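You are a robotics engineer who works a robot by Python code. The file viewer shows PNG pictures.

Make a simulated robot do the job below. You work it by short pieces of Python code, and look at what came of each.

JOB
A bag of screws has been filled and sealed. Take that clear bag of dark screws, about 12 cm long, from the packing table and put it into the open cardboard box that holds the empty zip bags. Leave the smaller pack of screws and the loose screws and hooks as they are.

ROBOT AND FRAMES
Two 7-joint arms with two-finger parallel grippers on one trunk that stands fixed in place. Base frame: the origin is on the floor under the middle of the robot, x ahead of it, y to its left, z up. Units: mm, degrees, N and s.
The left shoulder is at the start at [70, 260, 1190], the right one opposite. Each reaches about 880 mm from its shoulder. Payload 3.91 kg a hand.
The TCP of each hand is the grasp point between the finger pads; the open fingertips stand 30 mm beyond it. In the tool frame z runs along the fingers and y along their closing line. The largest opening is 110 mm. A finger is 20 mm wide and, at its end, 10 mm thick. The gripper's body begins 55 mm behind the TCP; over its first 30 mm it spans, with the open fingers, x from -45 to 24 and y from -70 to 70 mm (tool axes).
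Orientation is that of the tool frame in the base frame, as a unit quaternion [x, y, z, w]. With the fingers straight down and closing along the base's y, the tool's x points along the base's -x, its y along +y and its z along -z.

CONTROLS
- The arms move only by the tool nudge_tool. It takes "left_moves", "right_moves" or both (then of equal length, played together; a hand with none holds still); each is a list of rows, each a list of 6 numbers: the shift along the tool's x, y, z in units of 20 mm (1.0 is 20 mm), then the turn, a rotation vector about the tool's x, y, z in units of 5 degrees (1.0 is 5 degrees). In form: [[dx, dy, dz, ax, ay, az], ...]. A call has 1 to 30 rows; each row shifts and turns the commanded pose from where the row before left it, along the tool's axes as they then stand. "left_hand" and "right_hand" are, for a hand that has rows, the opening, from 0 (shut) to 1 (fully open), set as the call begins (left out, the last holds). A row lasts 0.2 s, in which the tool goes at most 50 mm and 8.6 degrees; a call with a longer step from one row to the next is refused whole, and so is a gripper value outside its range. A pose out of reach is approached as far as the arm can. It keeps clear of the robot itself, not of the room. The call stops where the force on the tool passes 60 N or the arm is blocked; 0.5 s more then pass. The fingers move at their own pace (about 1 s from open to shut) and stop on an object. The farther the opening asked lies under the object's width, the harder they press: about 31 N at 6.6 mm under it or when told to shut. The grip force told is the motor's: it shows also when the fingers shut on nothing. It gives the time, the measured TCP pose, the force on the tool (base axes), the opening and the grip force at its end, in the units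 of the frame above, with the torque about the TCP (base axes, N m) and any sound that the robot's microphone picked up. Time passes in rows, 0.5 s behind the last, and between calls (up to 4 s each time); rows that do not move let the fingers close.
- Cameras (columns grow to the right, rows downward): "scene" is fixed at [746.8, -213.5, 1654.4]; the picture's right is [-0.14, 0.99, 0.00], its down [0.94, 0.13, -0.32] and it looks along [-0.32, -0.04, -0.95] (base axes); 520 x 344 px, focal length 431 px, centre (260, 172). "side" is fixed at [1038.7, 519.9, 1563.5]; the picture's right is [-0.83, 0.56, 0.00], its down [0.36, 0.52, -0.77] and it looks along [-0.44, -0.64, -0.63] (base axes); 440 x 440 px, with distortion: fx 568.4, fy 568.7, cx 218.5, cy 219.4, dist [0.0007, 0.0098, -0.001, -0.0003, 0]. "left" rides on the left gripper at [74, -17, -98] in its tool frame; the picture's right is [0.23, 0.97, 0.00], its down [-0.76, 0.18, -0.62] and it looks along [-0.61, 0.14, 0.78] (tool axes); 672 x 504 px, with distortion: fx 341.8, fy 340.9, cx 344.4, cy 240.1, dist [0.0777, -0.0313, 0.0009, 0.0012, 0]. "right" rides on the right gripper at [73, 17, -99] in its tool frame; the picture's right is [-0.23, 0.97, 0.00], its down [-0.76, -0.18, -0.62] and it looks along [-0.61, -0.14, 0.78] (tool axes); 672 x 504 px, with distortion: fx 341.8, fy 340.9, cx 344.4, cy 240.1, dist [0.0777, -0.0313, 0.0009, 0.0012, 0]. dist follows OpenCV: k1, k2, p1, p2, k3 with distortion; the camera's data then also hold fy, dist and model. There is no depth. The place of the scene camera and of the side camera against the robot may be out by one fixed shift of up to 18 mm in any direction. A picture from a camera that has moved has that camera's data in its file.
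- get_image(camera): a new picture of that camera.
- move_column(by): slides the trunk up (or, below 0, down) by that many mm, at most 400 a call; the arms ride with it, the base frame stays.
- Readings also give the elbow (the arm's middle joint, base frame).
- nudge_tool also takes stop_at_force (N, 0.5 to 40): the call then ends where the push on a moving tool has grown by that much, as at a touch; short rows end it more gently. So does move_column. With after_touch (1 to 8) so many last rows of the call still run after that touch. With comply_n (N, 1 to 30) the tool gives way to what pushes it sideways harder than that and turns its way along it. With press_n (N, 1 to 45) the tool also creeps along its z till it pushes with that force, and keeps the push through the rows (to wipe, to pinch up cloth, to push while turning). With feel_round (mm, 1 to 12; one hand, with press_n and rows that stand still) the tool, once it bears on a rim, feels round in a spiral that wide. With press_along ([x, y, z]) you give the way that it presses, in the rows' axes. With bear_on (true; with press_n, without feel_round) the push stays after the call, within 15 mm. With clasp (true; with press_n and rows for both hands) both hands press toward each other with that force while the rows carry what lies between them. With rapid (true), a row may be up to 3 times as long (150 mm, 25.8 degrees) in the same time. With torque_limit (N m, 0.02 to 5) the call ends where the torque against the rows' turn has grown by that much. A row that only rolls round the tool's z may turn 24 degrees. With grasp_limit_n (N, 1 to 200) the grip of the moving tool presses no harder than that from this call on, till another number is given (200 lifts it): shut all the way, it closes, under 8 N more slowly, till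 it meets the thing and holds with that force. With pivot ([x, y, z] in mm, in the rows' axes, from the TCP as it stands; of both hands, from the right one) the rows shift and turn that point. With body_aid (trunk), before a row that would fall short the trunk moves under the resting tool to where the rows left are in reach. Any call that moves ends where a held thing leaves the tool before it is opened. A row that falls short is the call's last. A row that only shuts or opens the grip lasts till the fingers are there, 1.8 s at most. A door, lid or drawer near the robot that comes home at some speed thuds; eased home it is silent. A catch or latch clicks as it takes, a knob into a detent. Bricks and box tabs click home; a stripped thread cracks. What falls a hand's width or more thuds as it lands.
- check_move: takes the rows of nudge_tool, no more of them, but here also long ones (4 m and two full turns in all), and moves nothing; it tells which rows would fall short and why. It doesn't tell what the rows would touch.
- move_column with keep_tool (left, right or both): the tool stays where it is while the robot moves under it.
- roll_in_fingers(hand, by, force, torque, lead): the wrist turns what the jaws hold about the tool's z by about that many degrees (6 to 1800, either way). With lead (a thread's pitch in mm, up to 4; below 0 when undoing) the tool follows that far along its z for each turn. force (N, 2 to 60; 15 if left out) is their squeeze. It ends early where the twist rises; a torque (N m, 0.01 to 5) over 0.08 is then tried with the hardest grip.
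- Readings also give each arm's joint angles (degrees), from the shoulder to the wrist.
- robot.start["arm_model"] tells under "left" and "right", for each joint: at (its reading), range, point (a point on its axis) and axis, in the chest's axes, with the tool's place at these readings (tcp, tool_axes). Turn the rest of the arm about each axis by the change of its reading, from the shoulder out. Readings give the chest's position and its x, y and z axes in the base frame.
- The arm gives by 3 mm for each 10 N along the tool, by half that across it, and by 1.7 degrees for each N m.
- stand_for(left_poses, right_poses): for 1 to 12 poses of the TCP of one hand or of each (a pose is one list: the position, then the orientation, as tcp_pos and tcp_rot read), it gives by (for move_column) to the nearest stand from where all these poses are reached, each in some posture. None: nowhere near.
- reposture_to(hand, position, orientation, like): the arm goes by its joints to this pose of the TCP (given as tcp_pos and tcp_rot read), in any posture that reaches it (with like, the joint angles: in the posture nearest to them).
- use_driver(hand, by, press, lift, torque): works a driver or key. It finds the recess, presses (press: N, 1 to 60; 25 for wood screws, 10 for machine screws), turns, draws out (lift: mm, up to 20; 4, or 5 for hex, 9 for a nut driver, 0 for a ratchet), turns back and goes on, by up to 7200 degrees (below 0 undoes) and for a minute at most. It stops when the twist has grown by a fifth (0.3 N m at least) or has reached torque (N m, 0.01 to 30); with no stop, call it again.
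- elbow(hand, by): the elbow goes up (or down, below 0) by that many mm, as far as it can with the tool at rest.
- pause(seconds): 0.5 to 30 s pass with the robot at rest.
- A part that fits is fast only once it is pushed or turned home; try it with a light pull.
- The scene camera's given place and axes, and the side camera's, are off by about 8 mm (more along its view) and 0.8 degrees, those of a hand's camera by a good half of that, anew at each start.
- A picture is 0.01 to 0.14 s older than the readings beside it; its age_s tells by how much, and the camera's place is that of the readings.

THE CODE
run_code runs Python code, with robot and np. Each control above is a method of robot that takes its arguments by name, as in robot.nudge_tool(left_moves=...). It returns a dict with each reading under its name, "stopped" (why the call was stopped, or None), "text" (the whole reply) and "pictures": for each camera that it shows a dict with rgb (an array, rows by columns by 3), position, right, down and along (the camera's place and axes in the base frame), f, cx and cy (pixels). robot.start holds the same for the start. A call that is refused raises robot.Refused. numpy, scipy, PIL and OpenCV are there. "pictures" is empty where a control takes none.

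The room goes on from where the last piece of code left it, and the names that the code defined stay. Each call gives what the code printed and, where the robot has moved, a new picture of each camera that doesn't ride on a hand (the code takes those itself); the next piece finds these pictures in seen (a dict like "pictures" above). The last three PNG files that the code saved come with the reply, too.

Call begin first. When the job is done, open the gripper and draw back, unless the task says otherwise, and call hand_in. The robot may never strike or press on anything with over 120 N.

Request:
begin()

```text
The code runs in /workdir/runs/start0.
time_s: 0.0
left_tcp_pos: [454.4, -53.4, 1147.8]
left_tcp_rot: [0.0, 1.0, 0.0, -0.001]
left_contact_force: [0.0, 0.0, -0.1]
left_moment: [0.01, -0.03, -0.03]
left_opening: 109.9
left_grasp_force: 0.0
left_joint angles: [134.0, -8.1, -108.5, 87.8, -65.6, 44.4, -171.5]
left_elbow: [343.9, 178.1, 1440.0]
right_tcp_pos: [332.2, -505.6, 1055.5]
right_tcp_rot: [0.0, 1.0, 0.0, 0.0]
right_contact_force: [0.3, 0.4, -0.4]
right_moment: [-0.01, -0.01, 0.02]
right_opening: 110.1
right_grasp_force: 0.0
right_joint angles: [-3.1, 117.8, 5.0, 127.3, -73.3, 22.6, 132.7]
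right_elbow: [109.3, -594.2, 1367.0]
trunk travel left (down, up): [-700.0, 240.0]
chest position: [0.3, 0.7, 1189.6]
chest axes: [[1.0, 0.0002, -0.0001], [-0.0002, 1.0, 0.0003], [0.0001, -0.0003, 1.0]]
at 0 s; pictures: scene, side
```

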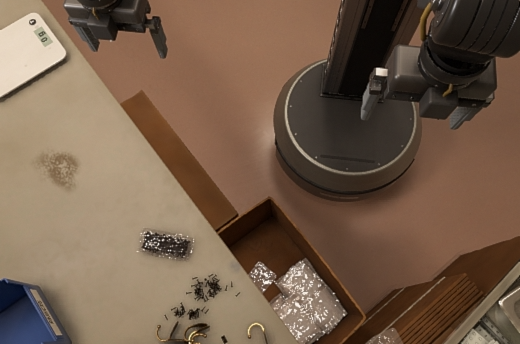

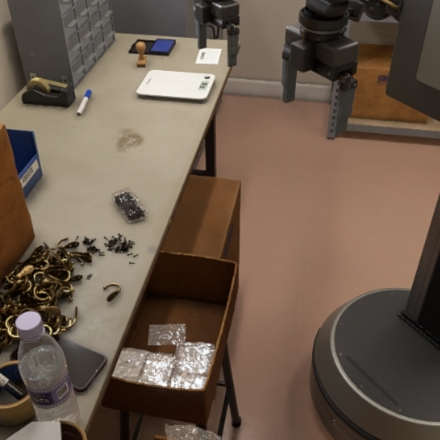

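```python
from PIL import Image
import numpy as np, cv2
print(robot.start.keys())
print(robot.start['arm_model'])
P=robot.start['pictures']
for k,v in P.items():
    print(k,{a:b for a,b in v.items() if a!='rgb'})
def save(p,name,scale=1,crop=None):
    im=Image.fromarray(np.asarray(p['rgb']).astype(np.uint8))
    if crop: im=im.crop(crop)
    im=im.resize((int(im.width*scale),int(im.height*scale)),Image.LANCZOS)
    im.save(name)
save(P['scene'],'scene.png',2.5)
save(P['side'],'side.png',2.5)
l=robot.get_image(camera='left');r=robot.get_image(camera='right')
print(l.keys(), l['text'])
Image.fromarray(np.hstack([l['pictures']['left']['rgb'],r['pictures']['right']['rgb']])).save('hands.png')
```

```text
dict_keys(['stopped', 'text', 'time_s', 'left_tcp_pos', 'left_tcp_rot', 'left_contact_force', 'left_moment', 'left_opening', 'left_grasp_force', 'left_joint angles', 'left_elbow', 'right_tcp_pos', 'right_tcp_rot', 'right_contact_force', 'right_moment', 'right_opening', 'right_grasp_force', 'right_joint angles', 'right_elbow', 'trunk travel left (down, up)', 'chest position', 'chest axes', 'pictures', 'arm_model'])
{'left': {'at': [134.0, -8.12, -108.54, 87.81, -65.62, 44.4, -171.52], 'range': [[-66.0, 170.0], [-23.0, 147.0], [-147.0, 147.0], [2.0, 144.0], [-84.0, 84.0], [-115.0, 115.0], [-172.0, 172.0]], 'point': [[69.8, 188.1, 0.0], [69.8, 260.5, 0.0], [150.7, 244.5, 78.1], [343.1, 178.0, 250.3], [400.2, -44.2, 203.6], [453.9, -52.2, 148.2], [453.9, -52.2, 93.2]], 'axis': [[0.0, -1.0, 0.0003], [-0.6948, 0.0002, 0.7192], [-0.712, 0.1411, -0.6878], [0.691, 0.3145, -0.6508], [-0.7068, 0.1051, -0.6996], [0.1472, 0.9891, -0.0001], [0.0001, 0.0001, 1.0]], 'slides': [False, False, False, False, False, False, False], 'tcp': [453.9, -52.2, -41.8], 'tool_axes': [[-1.0, -0.0002, 0.0001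], [-0.0002, 1.0, -0.0001], [-0.0001, -0.0001, -1.0]]}, 'right': {'at': [-3.12, 117.8, 4.97, 127.33, -73.34, 22.57, 132.67], 'range': [[-66.0, 170.0], [-23.0, 147.0], [-147.0, 147.0], [2.0, 144.0], [-84.0, 84.0], [-115.0, 115.0], [-172.0, 172.0]], 'point': [[69.8, -187.5, 0.1], [69.8, -259.8, 0.2], [72.7, -360.2, 53.1], [110.4, -593.2, 177.2], [310.6, -482.4, 127.7], [330.8, -504.2, 56.1], [330.8, -504.3, 1.1]], 'axis': [[0.0, -1.0, 0.0003], [-0.9985, 0.0, 0.0543], [0.0253, -0.8844, 0.466], [-0.0387, 0.4649, 0.8845], [0.6259, -0.6787, 0.3841], [0.7351, 0.6779, -0.0001], [0.0002, -0.0003, -1.0]], 'slides': [False, False, False, False, False, False, False], 'tcp': [330.8, -504.3, -133.9], 'tool_axes': [[-1.0, -0.0001, -0.0002], [-0.0001, 1.0, -0.0003], [0.0002, -0.0003, -1.0]]}}
scene {'position': array([ 746.8, -213.5, 1654.4]), 'right': array([-0.1354,  0.9908,  0.    ]), 'down': array([ 0.9387,  0.1283, -0.32  ]), 'along': array([-0.3171, -0.0433, -0.9474]), 'f': 430.9, 'cx': 260.0, 'cy': 172.0, 'age_s': 0.076}
right {'position': array([ 259.3, -487.5, 1154.8]), 'right': array([0.2273, 0.9738, 0.0014]), 'down': array([ 0.7623, -0.1788,  0.622 ]), 'along': array([ 0.606 , -0.1404, -0.7831]), 'f': 341.8, 'cx': 344.4, 'cy': 240.1, 'fy': 340.9, 'dist': array([ 0.0777, -0.0313,  0.0009,  0.0012,  0.    ]), 'model': 'radial', 'age_s': 0.1}
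left {'position': array([ 378.6,  -69.7, 1246.5]), 'right': array([-0.2277,  0.9738,  0.001 ]), 'down': array([0.7615, 0.1774, 0.6233]), 'along': array([ 0.6068,  0.1427, -0.782 ]), 'f': 341.8, 'cx': 344.4, 'cy': 240.1, 'fy': 340.9, 'dist': array([ 0.0777, -0.0313,  0.0009,  0.0012,  0.    ]), 'model': 'radial', 'age_s': 0.081}
side {'position': array([1038.7,  519.9, 1563.5]), 'right': array([-0.8257,  0.5641,  0.    ]), 'down': array([ 0.3573,  0.523 , -0.7738]), 'along': array([-0.4365, -0.6389, -0.6334]), 'f': 568.4, 'cx': 218.5, 'cy': 219.4, 'fy': 568.7, 'dist': array([ 0.0007,  0.0098, -0.001 , -0.0003,  0.    ]), 'model': 'radial', 'age_s': 0.087}
dict_keys(['stopped', 'text', 'taken', 'pictures']) taken
at 0 s; pictures: scene.png, side.png, hands.png
```

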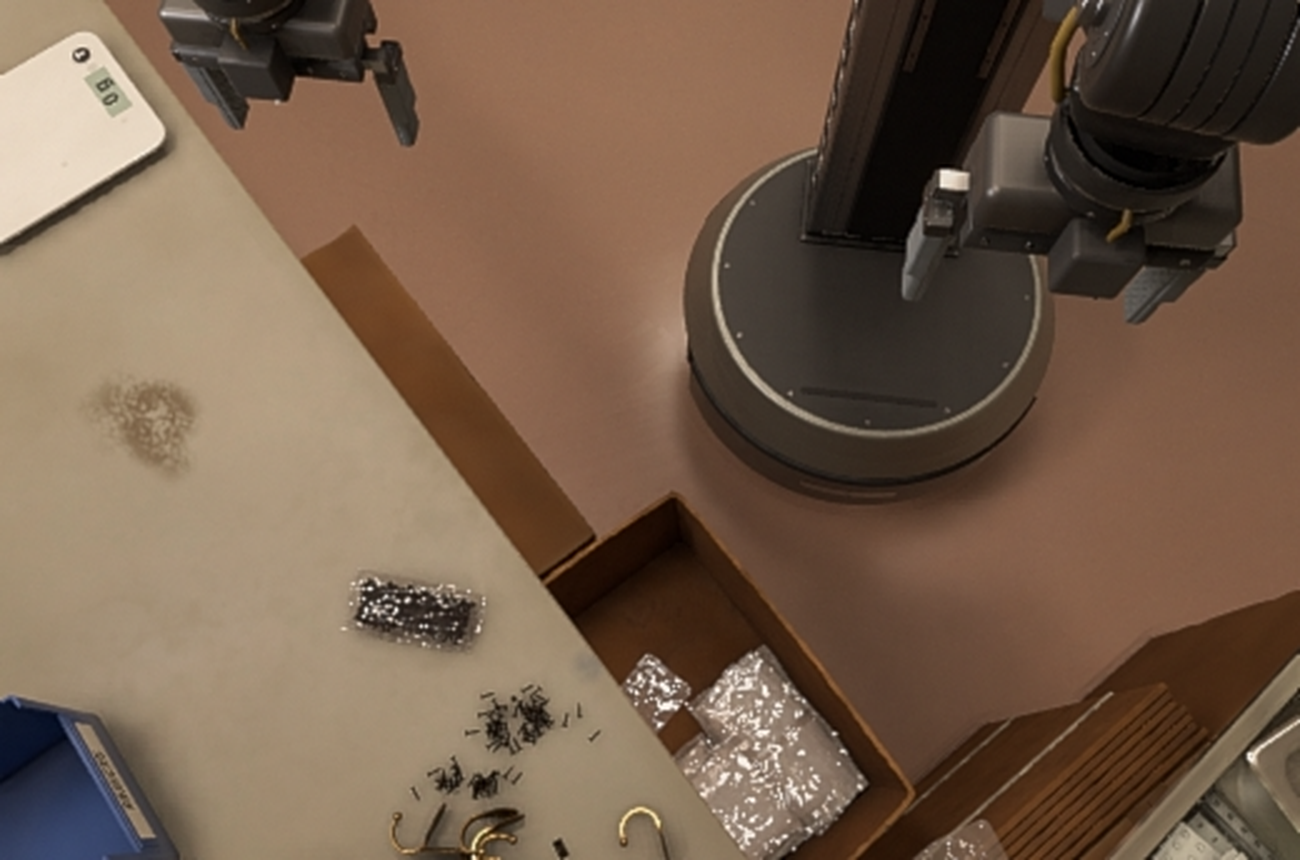

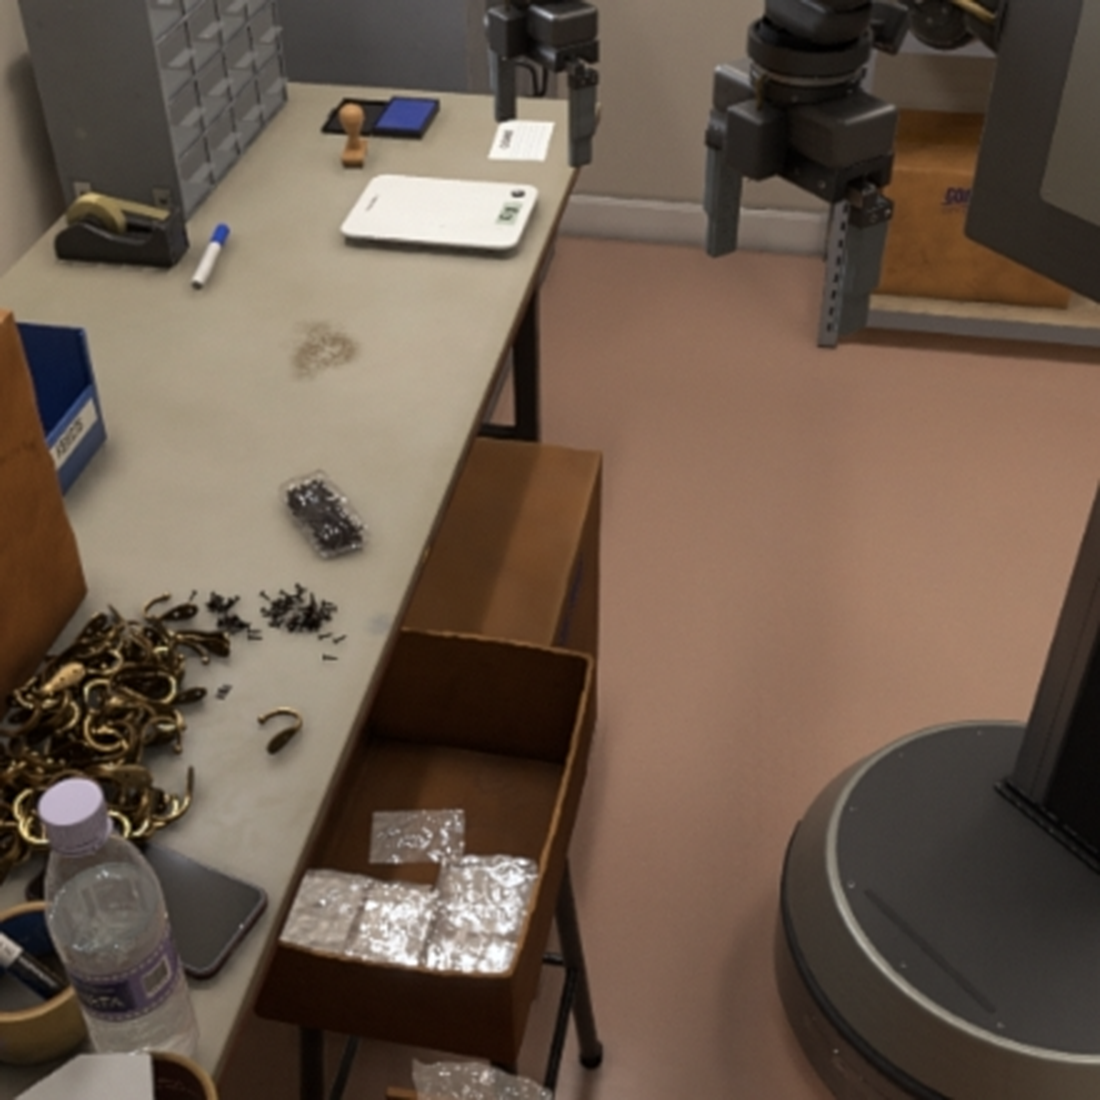

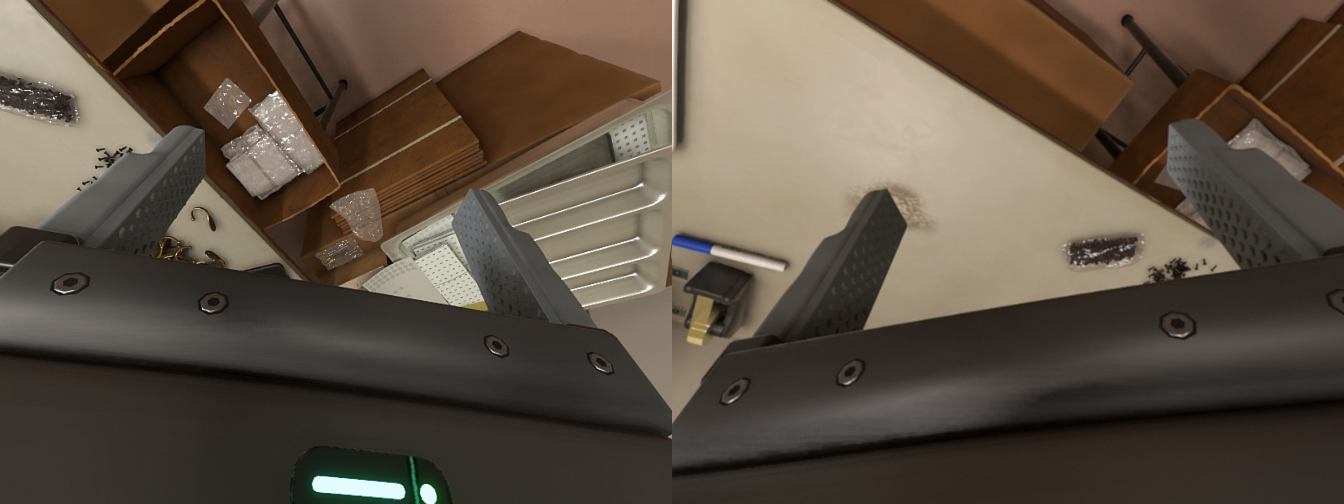

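```python
from scipy.spatial.transform import Rotation as Rot
def ray(p,u,v):
    K=np.array([[p['f'],0,p['cx']],[0,p.get('fy',p['f']),p['cy']],[0,0,1.]])
    d=p.get('dist',None)
    d=np.zeros(5) if d is None else np.array(d,float)
    x,y=cv2.undistortPoints(np.array([[[u,v]]],float),K,d)[0,0]
    r=x*np.array(p['right'])+y*np.array(p['down'])+np.array(p['along'])
    return np.array(p['position'],float),r/np.linalg.norm(r)
def tri(*obs):
    A=np.zeros((3,3));b=np.zeros(3);rs=[]
    for p,u,v in obs:
        o,r=ray(p,u,v);M=np.eye(3)-np.outer(r,r);A+=M;b+=M@o;rs.append((o,M))
    X=np.linalg.solve(A,b)
    return X.round(1),[round(float(np.linalg.norm(M@(X-o))),1) for o,M in rs]
def onz(p,u,v,z):
    o,r=ray(p,u,v);return (o+r*(z-o[2])/r[2]).round(1)
def proj(p,X):
    K=np.array([[p['f'],0,p['cx']],[0,p.get('fy',p['f']),p['cy']],[0,0,1.]])
    d=p.get('dist',None)
    d=np.zeros(5) if d is None else np.array(d,float)
    R=np.array([p['right'],p['down'],p['along']],float)
    c=(np.atleast_2d(X)-np.array(p['position']))@R.T
    return cv2.projectPoints(c.astype(float),np.zeros(3),np.zeros(3),K,d)[0][:,0].round(1)
S,D=P['scene'],P['side'];L=l['pictures']['left'];R_=r['pictures']['right']
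print('bag',tri((S,166,244),(D,129.5,205.5)),tri((S,166,244),(D,129.5,205.5),(R_,1104-672,251)))
print('stain',tri((S,59,167),(D,129.5,139)))
print('box corner near robot -y',tri((S,269.5,197.5),(D,236.5,262.5)))
print('box corner near robot +y',tri((S,365,318),(D,205,390)),tri((S,365,318),(D,205,390),(L,340,184)))
print('box floor corner',tri((S,273,216),(D,227,306)))
print('small bag',tri((S,262,276),(D,167,334.5),(L,227,102)))
print('hook',tri((S,256,324),(D,115,284),(L,198,208)))
save(L,'L.png',2);save(R_,'R.png',2)
```

```text
bag (array([ 634.5, -421.9,  780.9]), [1.9, 1.9]) (array([ 626.3, -433.8,  758.9]), [7.9, 10.0, 7.4])
stain (array([ 499.9, -686.3,  774.3]), [0.1, 0.1])
box corner near robot -y (array([ 478.5, -227.6,  673.6]), [0.2, 0.2])
box corner near robot +y (array([718.5,  10.6, 672.4]), [1.6, 1.6]) (array([712.1,   4.6, 653.4]), [11.6, 5.0, 9.6])
box floor corner (array([ 501.9, -216.7,  556.4]), [7.9, 7.9])
small bag (array([ 650.1, -237.7,  531.5]), [16.0, 12.0, 12.8])
hook (array([ 758.5, -232.3,  756.5]), [12.7, 10.7, 10.8])
at 0 s; pictures: L.png, R.png
```

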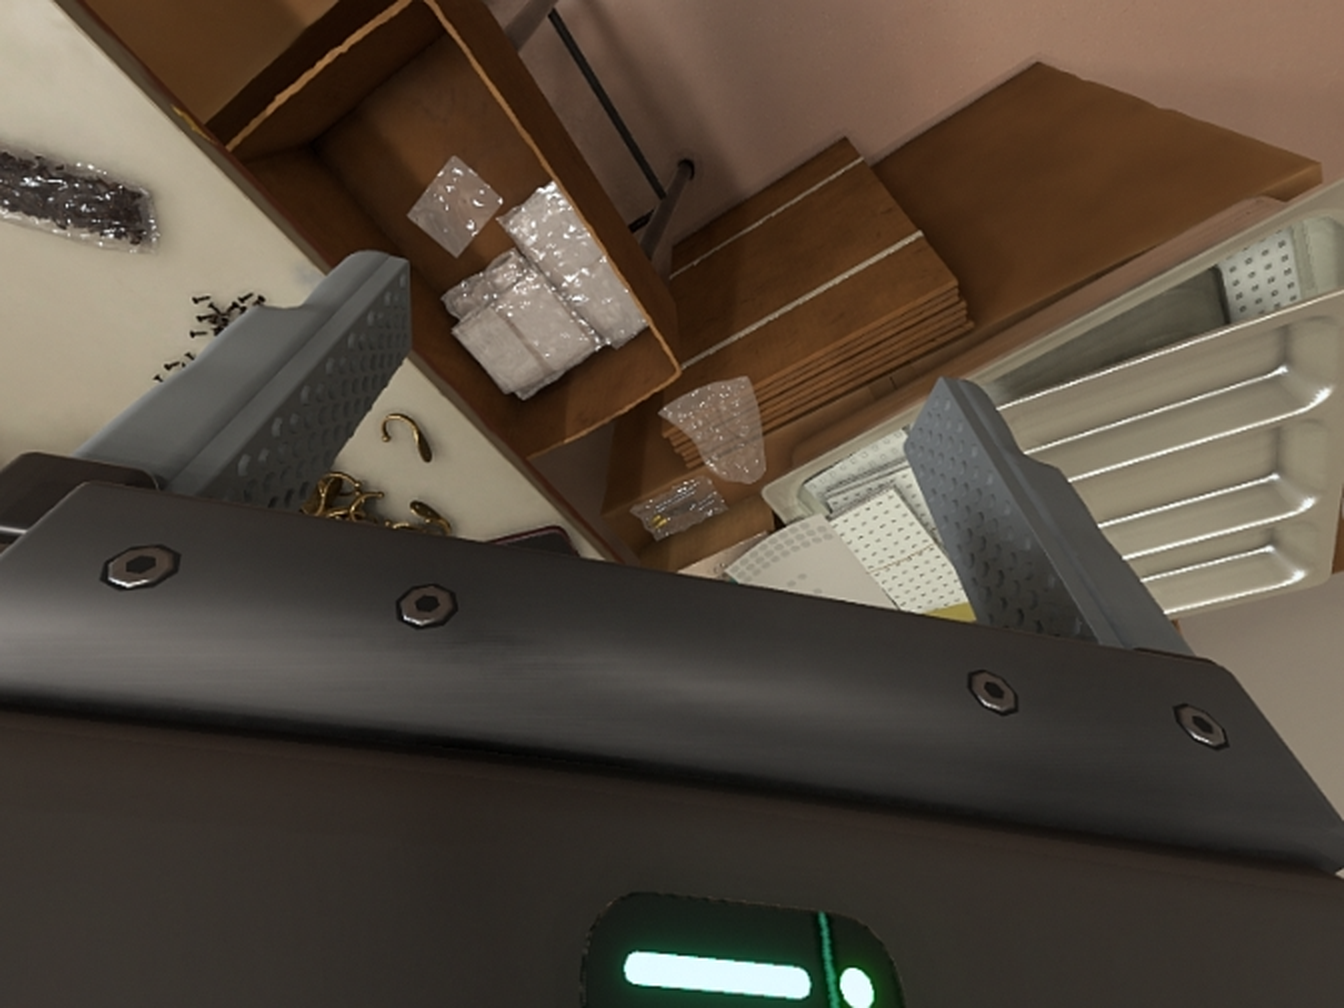

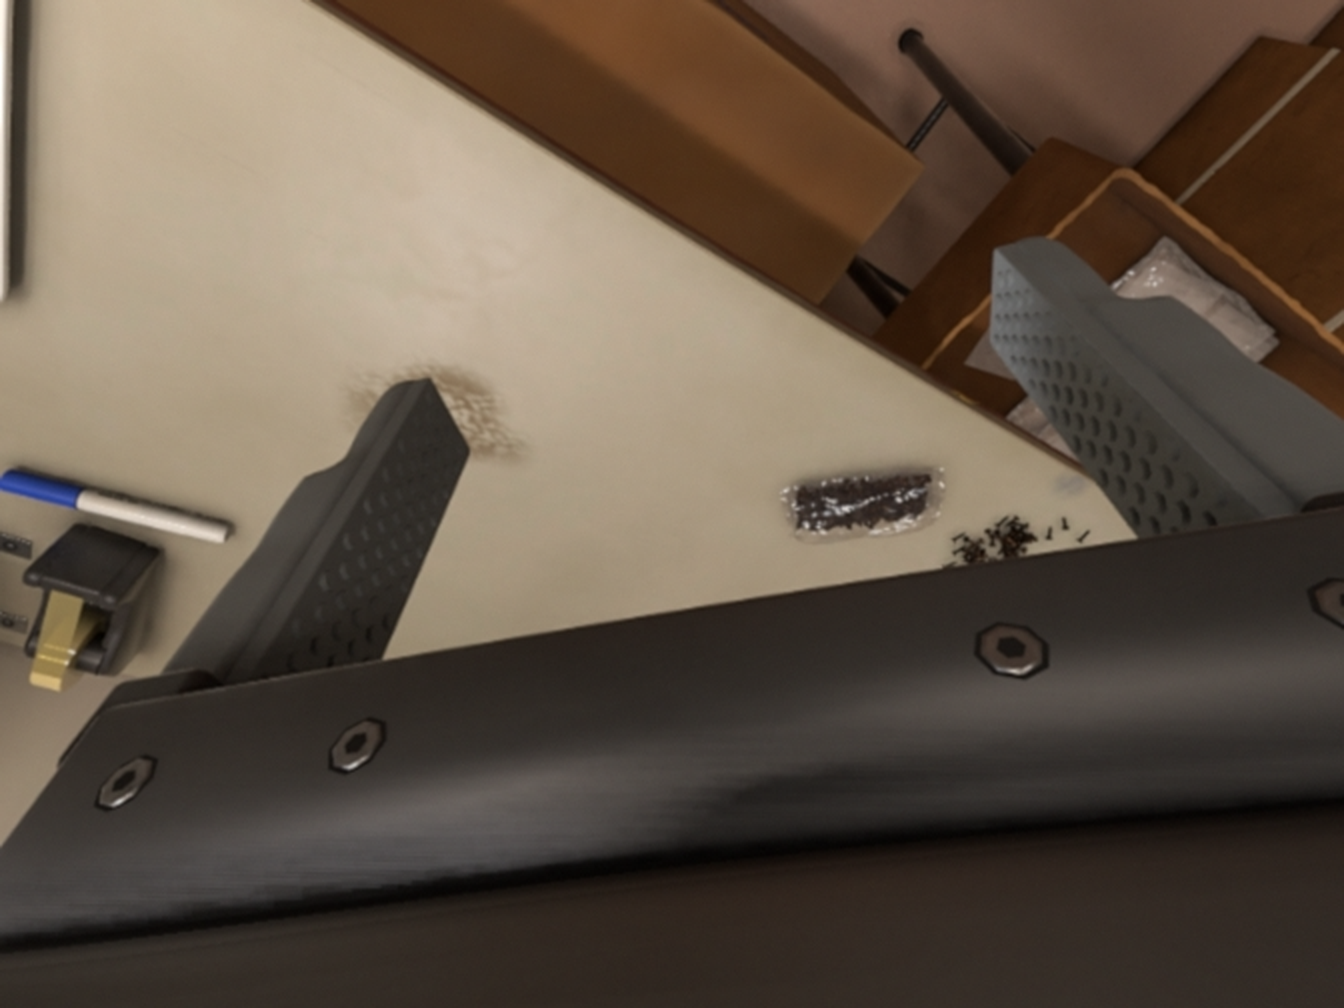

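```python
for z in (760,775):
  print(z)
  print('scene bag',[onz(S,u/2.5,v/2.5,z) for u,v in [(353,572),(487,592),(478,652),(345,630)]])
  print('side bag',[onz(D,u/2.5,v/2.5,z) for u,v in [(280,485),(322,468),(372,542),(325,562)]])
  print('R bag',[onz(R_,u/2,v/2,z) for u,v in [(780,485),(944,466),(940,528),(797,546)]])
  print('L bag',[onz(L,u/2,v/2,z) for u,v in [(155,185),(158,253)]])
  print('edge S',[onz(S,u/2.5,v/2.5,z) for u,v in [(302,262),(542,580),(745,858)]])
  print('edge L',[onz(L,u/2,v/2,z) for u,v in [(60,0),(230,170),(520,470)]])
  print('edge R',[onz(R_,u/2,v/2,z) for u,v in [(310,0),(1080,470)]])
for z in (650,670):
  print('box L',[onz(L,u/2,v/2,z) for u,v in [(228,148),(425,-5),(680,372),(530,457)]])
  print('box S',[onz(S,u/2.5,v/2.5,z) for u,v in [(545,580),(673,494),(912,795)]])
  print('box R',[onz(R_,u/2,v/2,z) for u,v in [(925,367),(1122,172),(1343,355)]])
def pose(yaw):
    # yaw 0: fingers down, tool x along -x
    return Rot.from_euler('z',yaw,degrees=True)*Rot.from_quat([0,1,0,0])
for yaw in (-90,90,0,45,-45):
    q=list(pose(yaw).as_quat())
    print(yaw,robot.stand_for(right_poses=[[628,-432,900]+q,[628,-432,780]+q,[590,-190,850]+q,[590,-190,590]+q])['text'])
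```

```text
760
scene bag [array([ 605.8, -484.2,  760. ]), array([ 607.1, -369.8,  760. ]), array([ 656.7, -368. ,  760. ]), array([ 654., -480.,  760.])]
side bag [array([ 639.2, -510.4,  760. ]), array([ 593.8, -512.4,  760. ]), array([ 608.9, -386.4,  760. ]), array([ 656.8, -385.1,  760. ])]
R bag [array([ 584.7, -493.6,  760. ]), array([ 593.9, -376.9,  760. ]), array([ 655.1, -380.2,  760. ]), array([ 649.8, -489.7,  760. ])]
L bag [array([ 593.2, -379.8,  760. ]), array([ 641.8, -388.9,  760. ])]
edge S [array([ 328.5, -595.6,  760. ]), array([ 591., -326.,  760.]), array([ 783.4, -134.4,  760. ])]
edge L [array([ 497.2, -407.5,  760. ]), array([ 571.5, -331.3,  760. ]), array([ 779. , -130.9,  760. ])]
edge R [array([ 248.4, -664.1,  760. ]), array([ 619.3, -284.6,  760. ])]
775
scene bag [array([ 608.1, -479.7,  775. ]), array([ 609.5, -367.1,  775. ]), array([ 658.3, -365.4,  775. ]), array([ 655.5, -475.5,  775. ])]
side bag [array([ 646.6, -491.1,  775. ]), array([ 602.1, -493.1,  775. ]), array([ 617. , -369.5,  775. ]), array([ 663.9, -368.2,  775. ])]
R bag [array([ 572.3, -493.3,  775. ]), array([ 581.2, -381.1,  775. ]), array([ 640. , -384.3,  775. ]), array([ 635. , -489.6,  775. ])]
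L bag [array([ 586.6, -370.2,  775. ]), array([ 633.7, -379.1,  775. ])]
edge S [array([ 335.5, -589.2,  775. ]), array([ 593.6, -324.1,  775. ]), array([ 782.7, -135.7,  775. ])]
edge L [array([ 493.6, -397.1,  775. ]), array([ 565.5, -323.2,  775. ]), array([ 766.6, -129. ,  775. ])]
edge R [array([ 248.8, -657.4,  775. ]), array([ 605.6, -292.3,  775. ])]
box L [array([ 598.2, -388.9,  650. ]), array([ 461. , -238.9,  650. ]), array([ 7.098e+02, -6.000e-01,  6.500e+02]), array([ 849.1, -135.6,  650. ])]
box S [array([ 571.4, -337. ,  650. ]), array([ 472.2, -228.6,  650. ]), array([716.4,  15.9, 650. ])]
box R [array([ 577.8, -361.1,  650. ]), array([ 456.4, -232. ,  650. ]), array([644. , -45.1, 650. ])]
box L [array([ 590.8, -378.2,  670. ]), array([ 458.2, -233.2,  670. ]), array([698.7,  -2.9, 670. ]), array([ 833.3, -133.4,  670. ])]
box S [array([ 574.9, -334.6,  670. ]), array([ 477.7, -228.3,  670. ]), array([717. ,  11.3, 670. ])]
box R [array([ 565.2, -366.1,  670. ]), array([ 448.6, -242.1,  670. ]), array([628.7, -62.6, 670. ])]
-90 by: -200.0
90 by: -200.0
0 by: -200.0
45 by: -200.0
-45 by: None
at 0 s; pictures: scene, side
```

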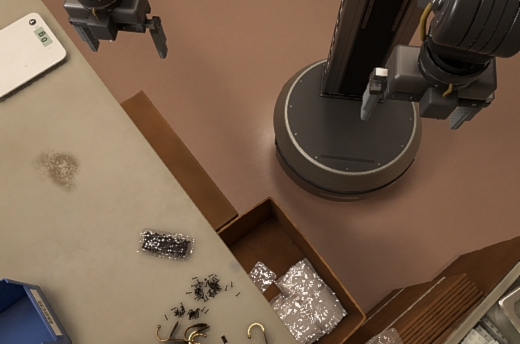

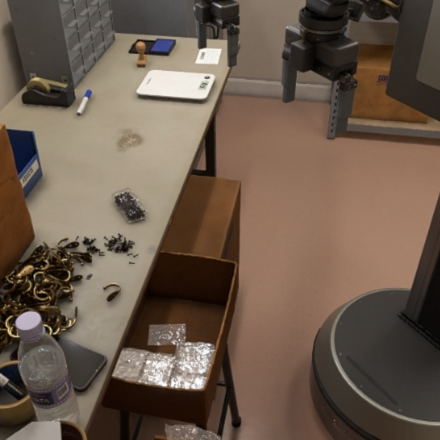

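```python
state=dict(robot.start)
def cur(h): return np.array(state[h+'_tcp_pos'],float),Rot.from_quat(state[h+'_tcp_rot'])
def rows_to(h,pos,rot=None,step=25,astep=6,start=None):
    p0,r0=start if start else cur(h)
    pos=np.array(pos,float); rot=r0 if rot is None else rot
    rv=(r0.inv()*rot).as_rotvec()
    n=int(max(1,np.ceil(np.linalg.norm(pos-p0)/step),np.ceil(np.degrees(np.linalg.norm(rv))/astep)))
    rows=[];r=r0
    for i in range(n):
        d=r.inv().apply((pos-p0)/n)/20
        rows.append([float(x) for x in list(d)+list(np.degrees(rv/n)/5)])
        r=r*Rot.from_rotvec(rv/n)
    return rows
def show(res,hs=('right',)):
    global state
    state.update({k:v for k,v in res.items() if k!='pictures'})
    print('t',res.get('time_s'),'stopped:',res['stopped'])
    for h in hs:
        print(h,{k[len(h)+1:]:v for k,v in res.items() if k.startswith(h+'_')})
    for k in res:
        if not k.startswith(('left_','right_')) and k not in('pictures','text','stopped','time_s','chest axes'): print(k,res[k])
def go(h,pos,rot=None,step=25,astep=6,**kw):
    rows=rows_to(h,pos,rot,step,astep)
    res=robot.nudge_tool(**{h+'_moves':rows},**kw);show(res,(h,));return res
def pic(c): return robot.get_image(camera=c)['pictures'][c]
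print(robot.check_move(right_moves=rows_to('right',[625,-455,980],pose(90)))['text'])
print(robot.check_move(left_moves=rows_to('left',[400,130,1200],pose(-20)))['text'])
print(robot.check_move(left_moves=rows_to('left',[400,130,1200],pose(0)))['text'])
```

```text
every row is in reach
left hand would fall short: row 7, 8 (row 7: joint 3, 7 at its end (1 is at the shoulder); short by 17.0 mm and 2.0 degrees; another posture of the arm reaches the last pose; with body_aid the robot looks for a place from which the rows are in reach)
every row is in reach
at 0 s; pictures: scene, side
```

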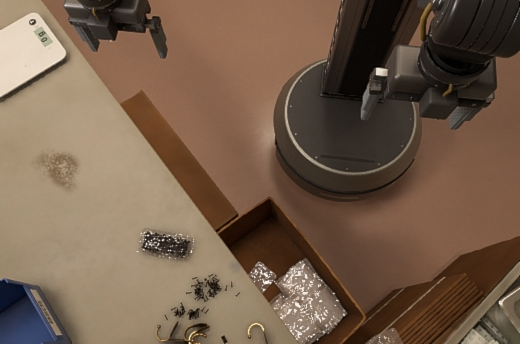

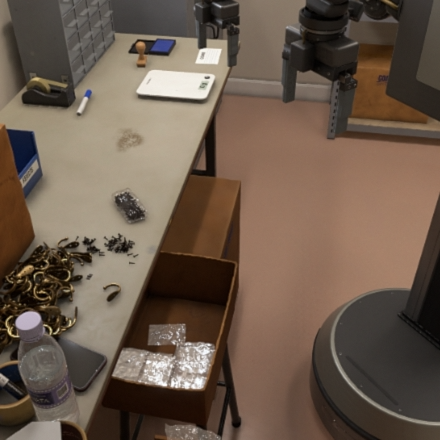

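```python
go('left',[400,130,1200],pose(0))
L2=pic('left')
go('right',[625,-455,980],pose(90))
R2=pic('right')
save(L2,'L.png',2);save(R2,'R.png',2)
```

```text
t 2.1 stopped: None
left {'tcp_pos': [401.9, 131.1, 1201.2], 'tcp_rot': [0.0, 1.0, -0.001, -0.001], 'contact_force': [0.6, 1.2, -0.8], 'moment': [-0.05, 0.0, 0.04], 'opening': 109.9, 'grasp_force': 0.2, 'joint angles': [145.1, 20.1, -108.6, 116.5, -67.0, 46.6, -172.5], 'elbow': [290.4, 364.2, 1483.7]}
left joints allow a turn about the tool's z of [0.0, -340.0]
trunk travel left (down, up) [-700.0, 240.0]
chest position [0.0, 1.0, 1189.6]
t 5.6 stopped: None
right {'tcp_pos': [622.9, -454.7, 980.9], 'tcp_rot': [-0.707, 0.707, 0.001, 0.0], 'contact_force': [0.2, 0.1, -0.2], 'moment': [-0.01, 0.0, 0.01], 'opening': 110.1, 'grasp_force': 0.2, 'joint angles': [-65.9, 147.1, 38.7, 64.0, -63.8, 34.1, 30.0], 'elbow': [381.7, -446.3, 1303.3]}
right joints allow a turn about the tool's z of [140.0, -200.0]
trunk travel left (down, up) [-700.0, 240.0]
chest position [0.7, 1.1, 1190.1]
at 6 s; pictures: scene, side, L.png, R.png
```

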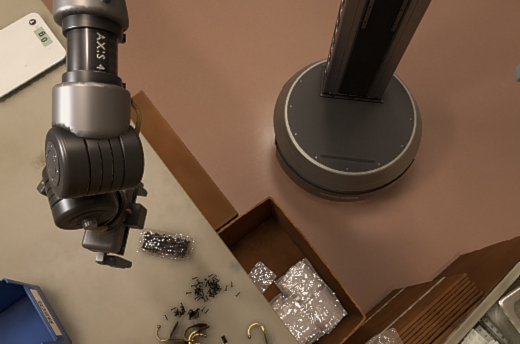

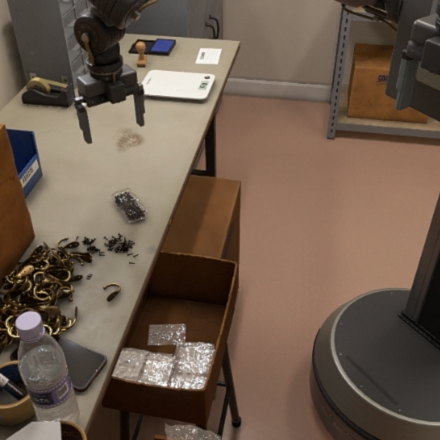

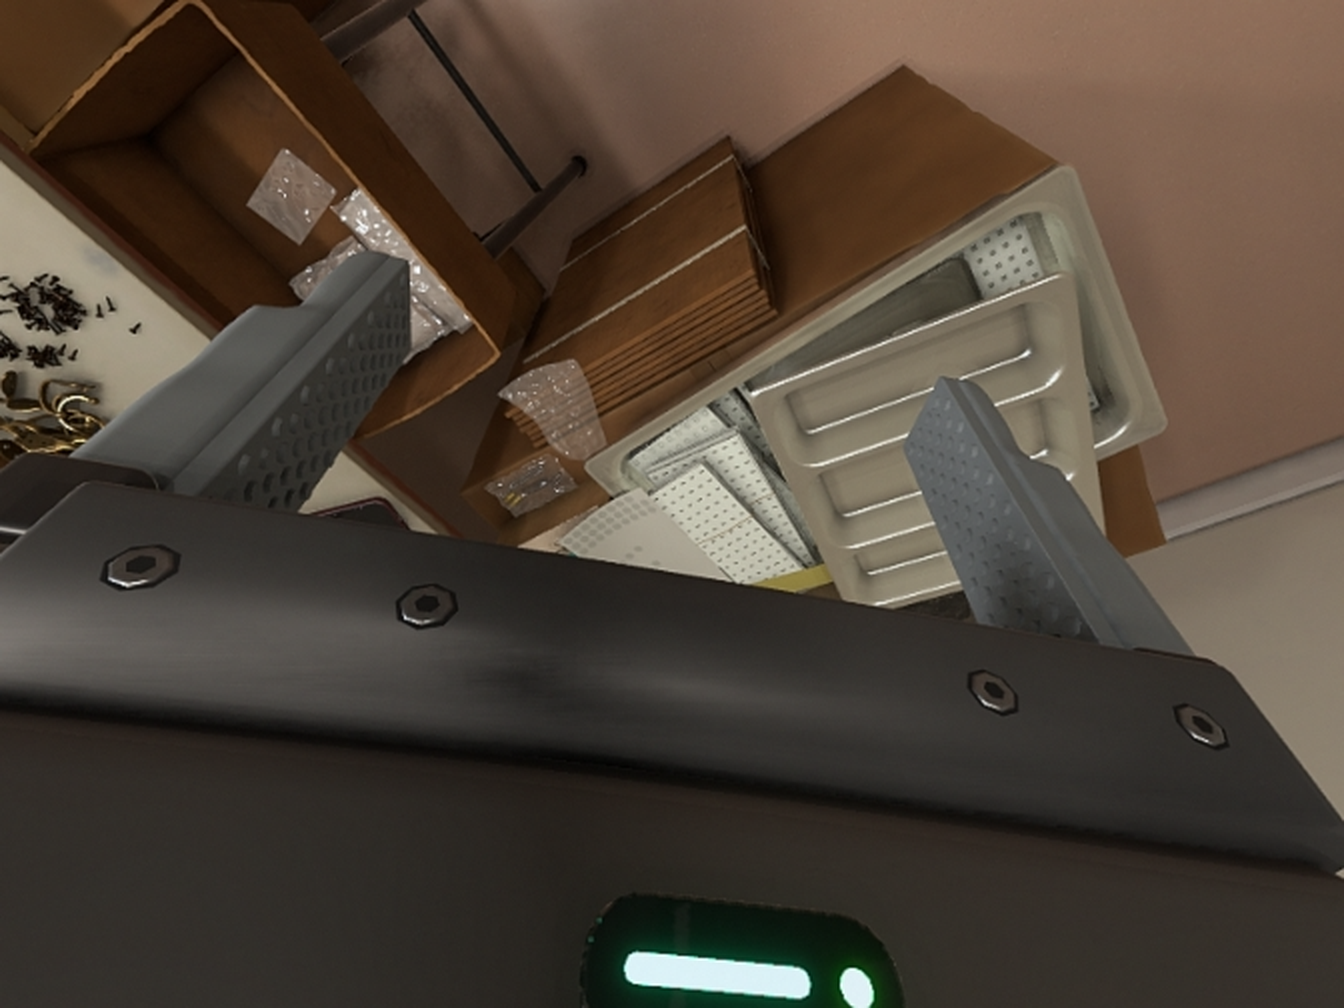

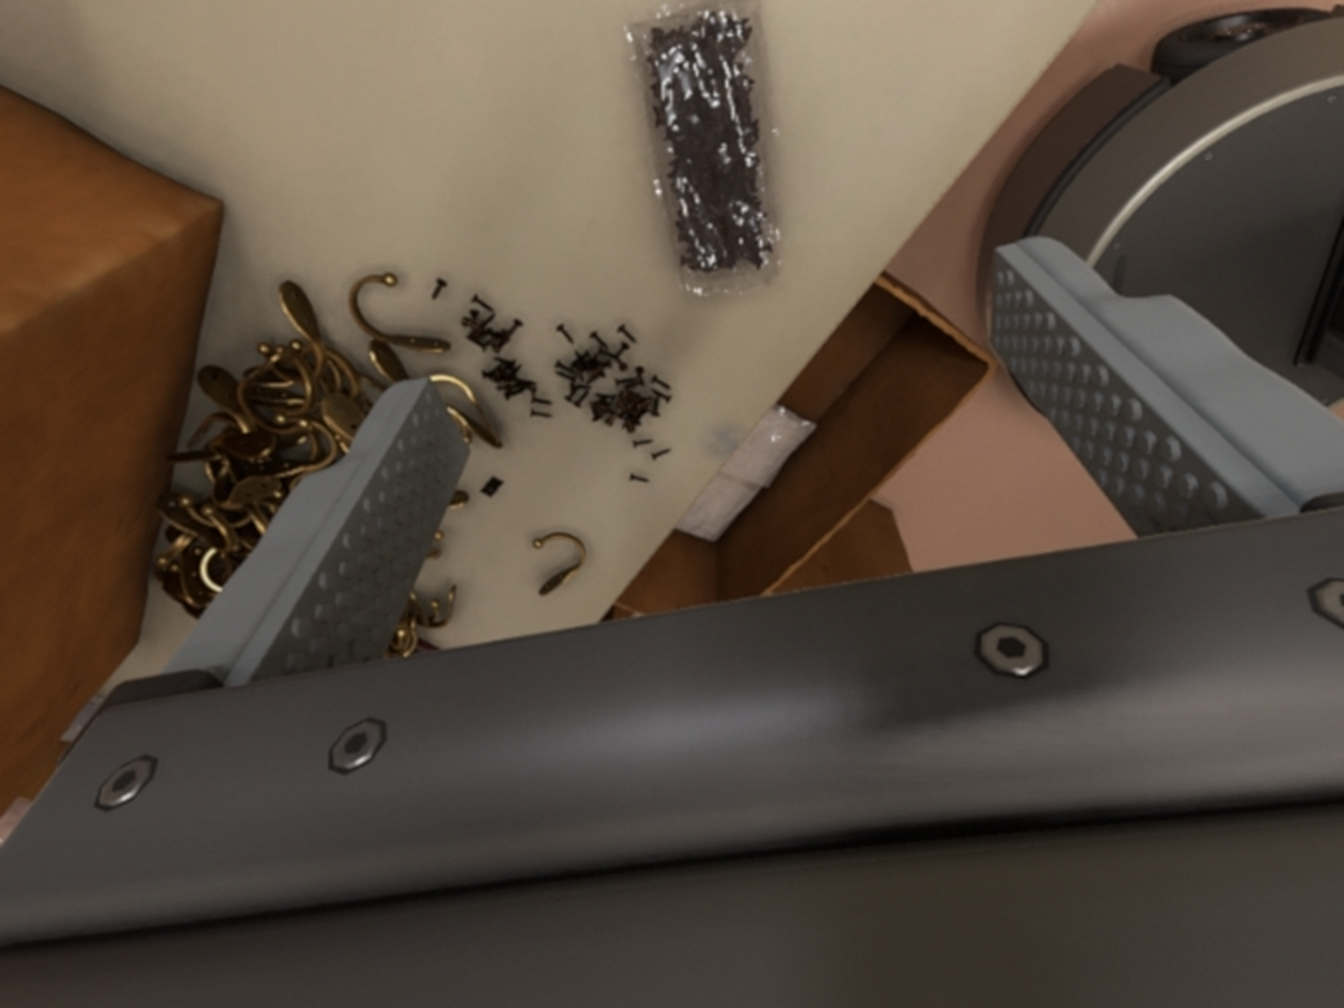

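```python
print('hook ball',tri((R2,537/2,544/2),(L,386/2,440/2)))
print('grey stain',tri((R2,724/2,438/2),(R_,1070/2,485/2),(L2,98/2,260/2)))
print('screw',tri((R2,639/2,478/2),(R_,1084/2,536/2),(L2,135/2,328/2)))
print('box c1',tri((R2,992/2,362/2),(R_,1122/2,172/2),(L2,195/2,0)))
print('box c2',tri((L,680/2,372/2),(L2,499/2,355/2)))
print('floor c far',tri((L,316/2,145/2),(L2,150/2,135/2)))
print('floor c near',tri((L,443/2,35/2),(L2,238/2,50/2)))
for a,b in [((455,156),(285,148)),((503,202),(336,192)),((457,256),(300,244)),((407,214),(247,203))]:
    print('zip',tri((L,a[0]/2,a[1]/2),(L2,b[0]/2,b[1]/2)))
for z in (750,760):
    print(z,[onz(R2,u/2,v/2,z) for u,v in [(625,20),(760,-3),(780,280),(685,298)]])
    print('edge',[onz(R2,u/2,v/2,z) for u,v in [(1098,0),(880,272),(605,615)]])
go('right',[622,-455,880],pose(90))
R3=pic('right');save(R3,'R.png',2)
```

```text
hook ball (array([ 775. , -245.8,  755.7]), [0.3, 0.3])
grey stain (array([ 639.9, -291.4,  750.6]), [5.3, 5.7, 1.5])
screw (array([ 695.3, -276.6,  753.1]), [4.5, 5.4, 1.9])
box c1 (array([ 456.9, -239.3,  649.7]), [8.0, 6.8, 4.6])
box c2 (array([708.7,  -0.9, 653.4]), [0.6, 0.6])
floor c far (array([ 623.1, -380.1,  515.5]), [1.4, 1.4])
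floor c near (array([ 494.2, -237.1,  605.9]), [5.1, 5.1])
zip (array([ 602.8, -252.2,  512.5]), [0.3, 0.3])
zip (array([ 633. , -203.3,  518.9]), [0.2, 0.2])
zip (array([ 701.8, -248.1,  516.7]), [0.1, 0.1])
zip (array([ 671. , -299.4,  512.2]), [0.3, 0.3])
750 [array([ 639., -504.,  750.]), array([ 586., -499.,  750.]), array([ 594. , -385.4,  750. ]), array([ 642.1, -387.1,  750. ])]
edge [array([ 460.1, -466.9,  750. ]), array([ 545.7, -377.9,  750. ]), array([ 755.3, -161.8,  750. ])]
760 [array([ 638. , -504.7,  760. ]), array([ 586.7, -499.9,  760. ]), array([ 594.4, -389.8,  760. ]), array([ 641.1, -391.4,  760. ])]
edge [array([ 464.6, -468.8,  760. ]), array([ 547.6, -382.5,  760. ]), array([ 750.8, -172.9,  760. ])]
t 6.5 stopped: None
right {'tcp_pos': [621.4, -454.9, 961.6], 'tcp_rot': [-0.706, 0.708, -0.002, 0.004], 'contact_force': [-0.3, 0.4, 0.0], 'moment': [-0.03, -0.02, 0.0], 'opening': 110.1, 'grasp_force': 0.0, 'joint angles': [-66.6, 146.5, 36.9, 66.2, -59.5, 32.9, 32.9], 'elbow': [380.6, -454.7, 1297.1]}
right hand out of reach, approached as far as the arm can row 2 (row 2: joint 1, 2 at its end (1 is at the shoulder); short by 20.0 mm and 0.0 degrees)
right joints allow a turn about the tool's z of [140.0, -200.0]
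trunk travel left (down, up) [-700.0, 240.0]
chest position [0.2, 1.1, 1189.8]
at 7 s; pictures: scene, side, R.png
```

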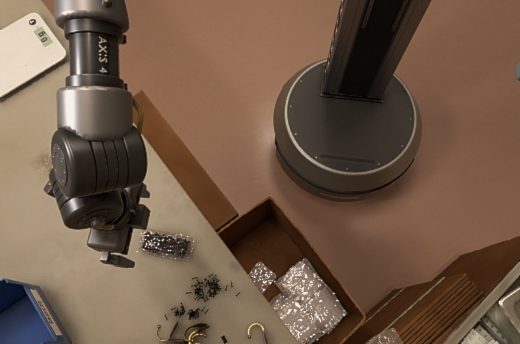

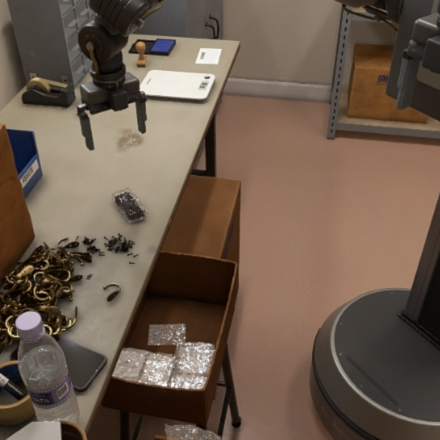

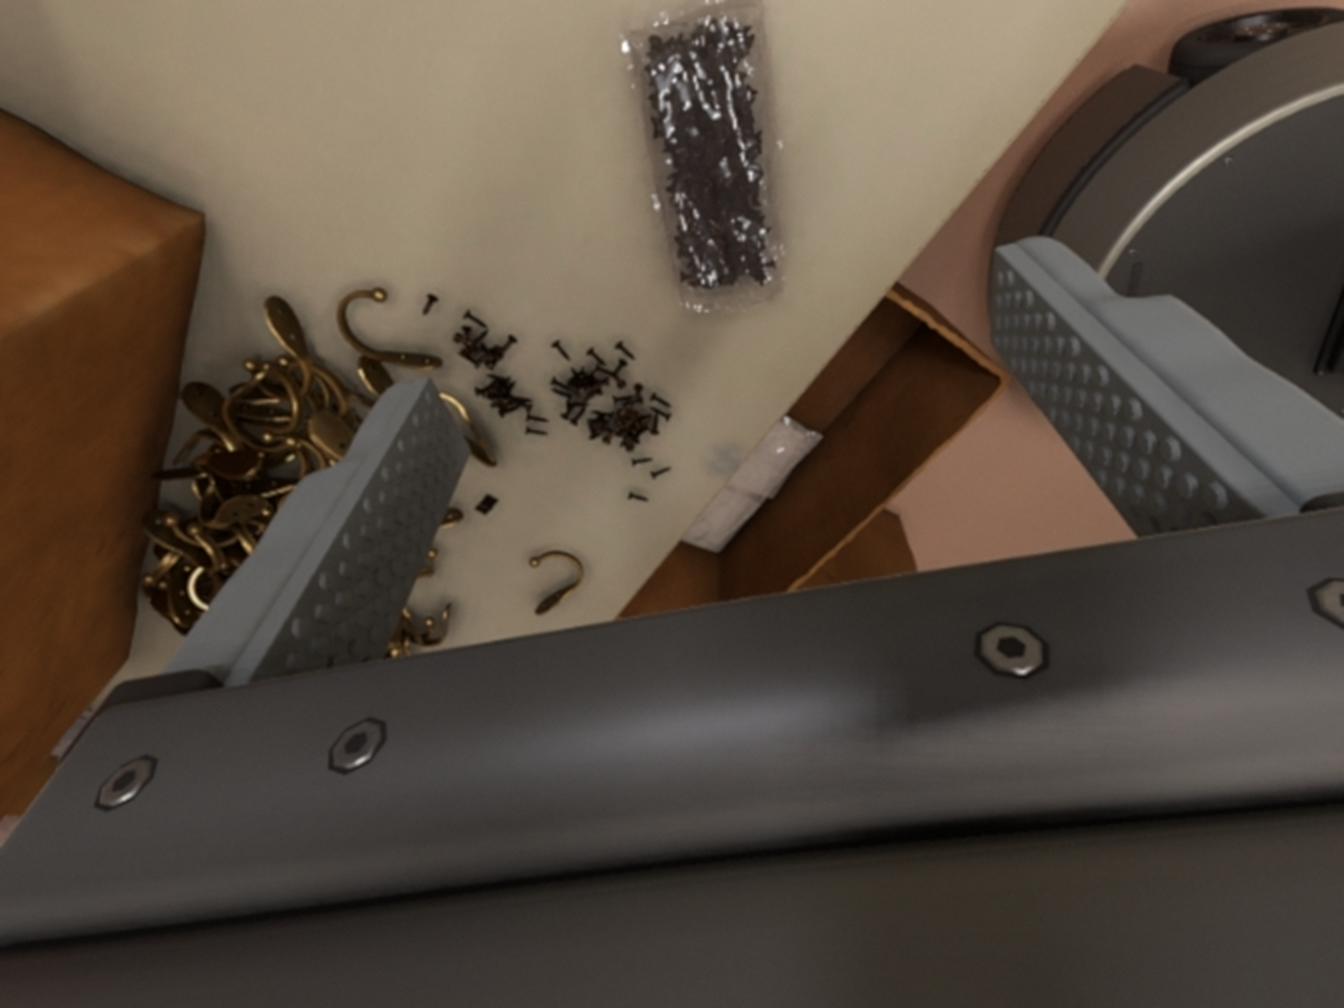

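```python
from scipy.optimize import least_squares
AM=robot.start['arm_model']
def fk(h,q,chest):
    m=AM[h];Rm=np.eye(3);t=np.zeros(3);pts=[]
    for i in range(7):
        p=np.array(m['point'][i]);a=np.array(m['axis'][i])
        pts.append(Rm@p+t+chest)
        Ri=Rot.from_rotvec(a/np.linalg.norm(a)*np.radians(q[i]-m['at'][i])).as_matrix()
        t=Rm@(p-Ri@p)+t;Rm=Rm@Ri
    return Rm@np.array(m['tcp'])+t+chest,Rm@np.array(m['tool_axes']).T,np.array(pts)
p,Rm,pts=fk('right',state['right_joint angles'],np.array(state['chest position']))
print(p,Rm.round(2),pts.round())
lo,hi=np.array(AM['right']['range']).T
def ik(pos,rot,cz,q0,w=0.02):
    ch=np.array([0,0,cz])
    def f(q):
        p,Rm,_=fk('right',q,ch)
        return np.r_[p-pos,300*Rot.from_matrix(Rm@rot.as_matrix().T).as_rotvec(),w*(q-q0)]
    s=least_squares(f,np.clip(q0,lo+1,hi-1),bounds=(lo,hi))
    return s.x,np.linalg.norm(s.fun[:6])
rng=np.random.default_rng(0)
for name,pos,rot,cz in [('pick',[615,-444,783],pose(93),950),('place',[600,-212,545],pose(45),900)]:
    out=[]
    for i in range(25):
        q,e=ik(np.array(pos),rot,cz,rng.uniform(lo,hi)*0.8)
        if e<2: out.append((round(float(np.min(np.minimum(q-lo,hi-q)))),q.round(),fk('right',q,np.array([0,0,cz]))[2][3].round()))
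    print(name)
    for o in sorted(out,key=lambda o:-o[0]): print(*o)
```

```text
[ 621.7566066  -454.36425303  961.81341857] [[-0.   -1.    0.01]
 [-1.    0.    0.  ]
 [-0.   -0.01 -1.  ]] [[  70. -186. 1190.]
 [  70. -259. 1190.]
 [ 157. -321. 1228.]
 [ 379. -452. 1297.]
 [ 597. -419. 1217.]
 [ 620. -455. 1152.]
 [ 621. -455. 1097.]]
pick
0 [-61. 147.  40.  67. -69.  35.  27.] [ 369. -449. 1088.]
0 [ 112.   36. -120.   60.  -84.   23.   18.] [ 375. -461. 1054.]
0 [ 112.   36. -120.   60.  -84.   23.   18.] [ 375. -461. 1054.]
0 [ 112.   36. -120.   60.  -84.   23.   18.] [ 375. -461. 1054.]
0 [107.  -1. 107.  60.  84.  23. 119.] [ 434. -285. 1054.]
0 [ 112.   36. -120.   60.  -84.   23.   18.] [ 375. -461. 1054.]
0 [107.  -1. 107.  60.  84.  23. 119.] [ 434. -285. 1054.]
0 [107.  -1. 107.  60.  84.  23. 119.] [ 434. -285. 1054.]
0 [ 121.   31. -147.   69.  -62.   38.   31.] [ 367. -442. 1101.]
0 [124.   6. 147.  75.  35.  46.  90.] [ 396. -319. 1136.]
0 [ 112.   36. -120.   60.  -84.   23.   18.] [ 375. -461. 1054.]
place
21 [  96.   17. -126.   77.  -58.   13.  106.] [ 438. -348.  923.]
17 [  91.   19. -114.   74.  -67.    8.  101.] [ 436. -359.  897.]
10 [ 101.   14. -137.   79.  -48.   18.  112.] [ 440. -332.  947.]
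3 [ 83.  21. -95.  70. -81.  -4.  93.] [ 430. -368.  852.]
0 [104. -21. 147.  80.  40.  21. 163.] [ 424. -137.  962.]
0 [ 80.  21. -89.  68. -84.  -7.  92.] [ 429. -368.  840.]
0 [ 80.  21. -89.  68. -84.  -7.  92.] [ 429. -368.  840.]
0 [ 80.  21. -89.  68. -84.  -7.  92.] [ 429. -368.  840.]
0 [103. -23. 143.  79.  44.  19. 166.] [ 422. -129.  954.]
0 [103. -23. 143.  79.  44.  19. 166.] [ 422. -129.  954.]
0 [103. -23. 143.  79.  44.  19. 166.] [ 422. -129.  954.]
0 [ 80.  21. -89.  68. -84.  -7.  92.] [ 429. -368.  840.]
0 [ 80.  21. -89.  68. -84.  -7.  92.] [ 429. -368.  840.]
0 [104. -21. 147.  80.  40.  21. 163.] [ 424. -138.  962.]
0 [ 80.  21. -89.  68. -84.  -7.  92.] [ 429. -368.  840.]
0 [103. -23. 143.  79.  44.  19. 166.] [ 422. -129.  954.]
0 [ 80.  21. -89.  68. -84.  -7.  92.] [ 429. -368.  840.]
0 [ 80.  21. -89.  68. -84.  -7.  92.] [ 429. -368.  840.]
at 7 s; pictures: none, as the robot has not moved
```

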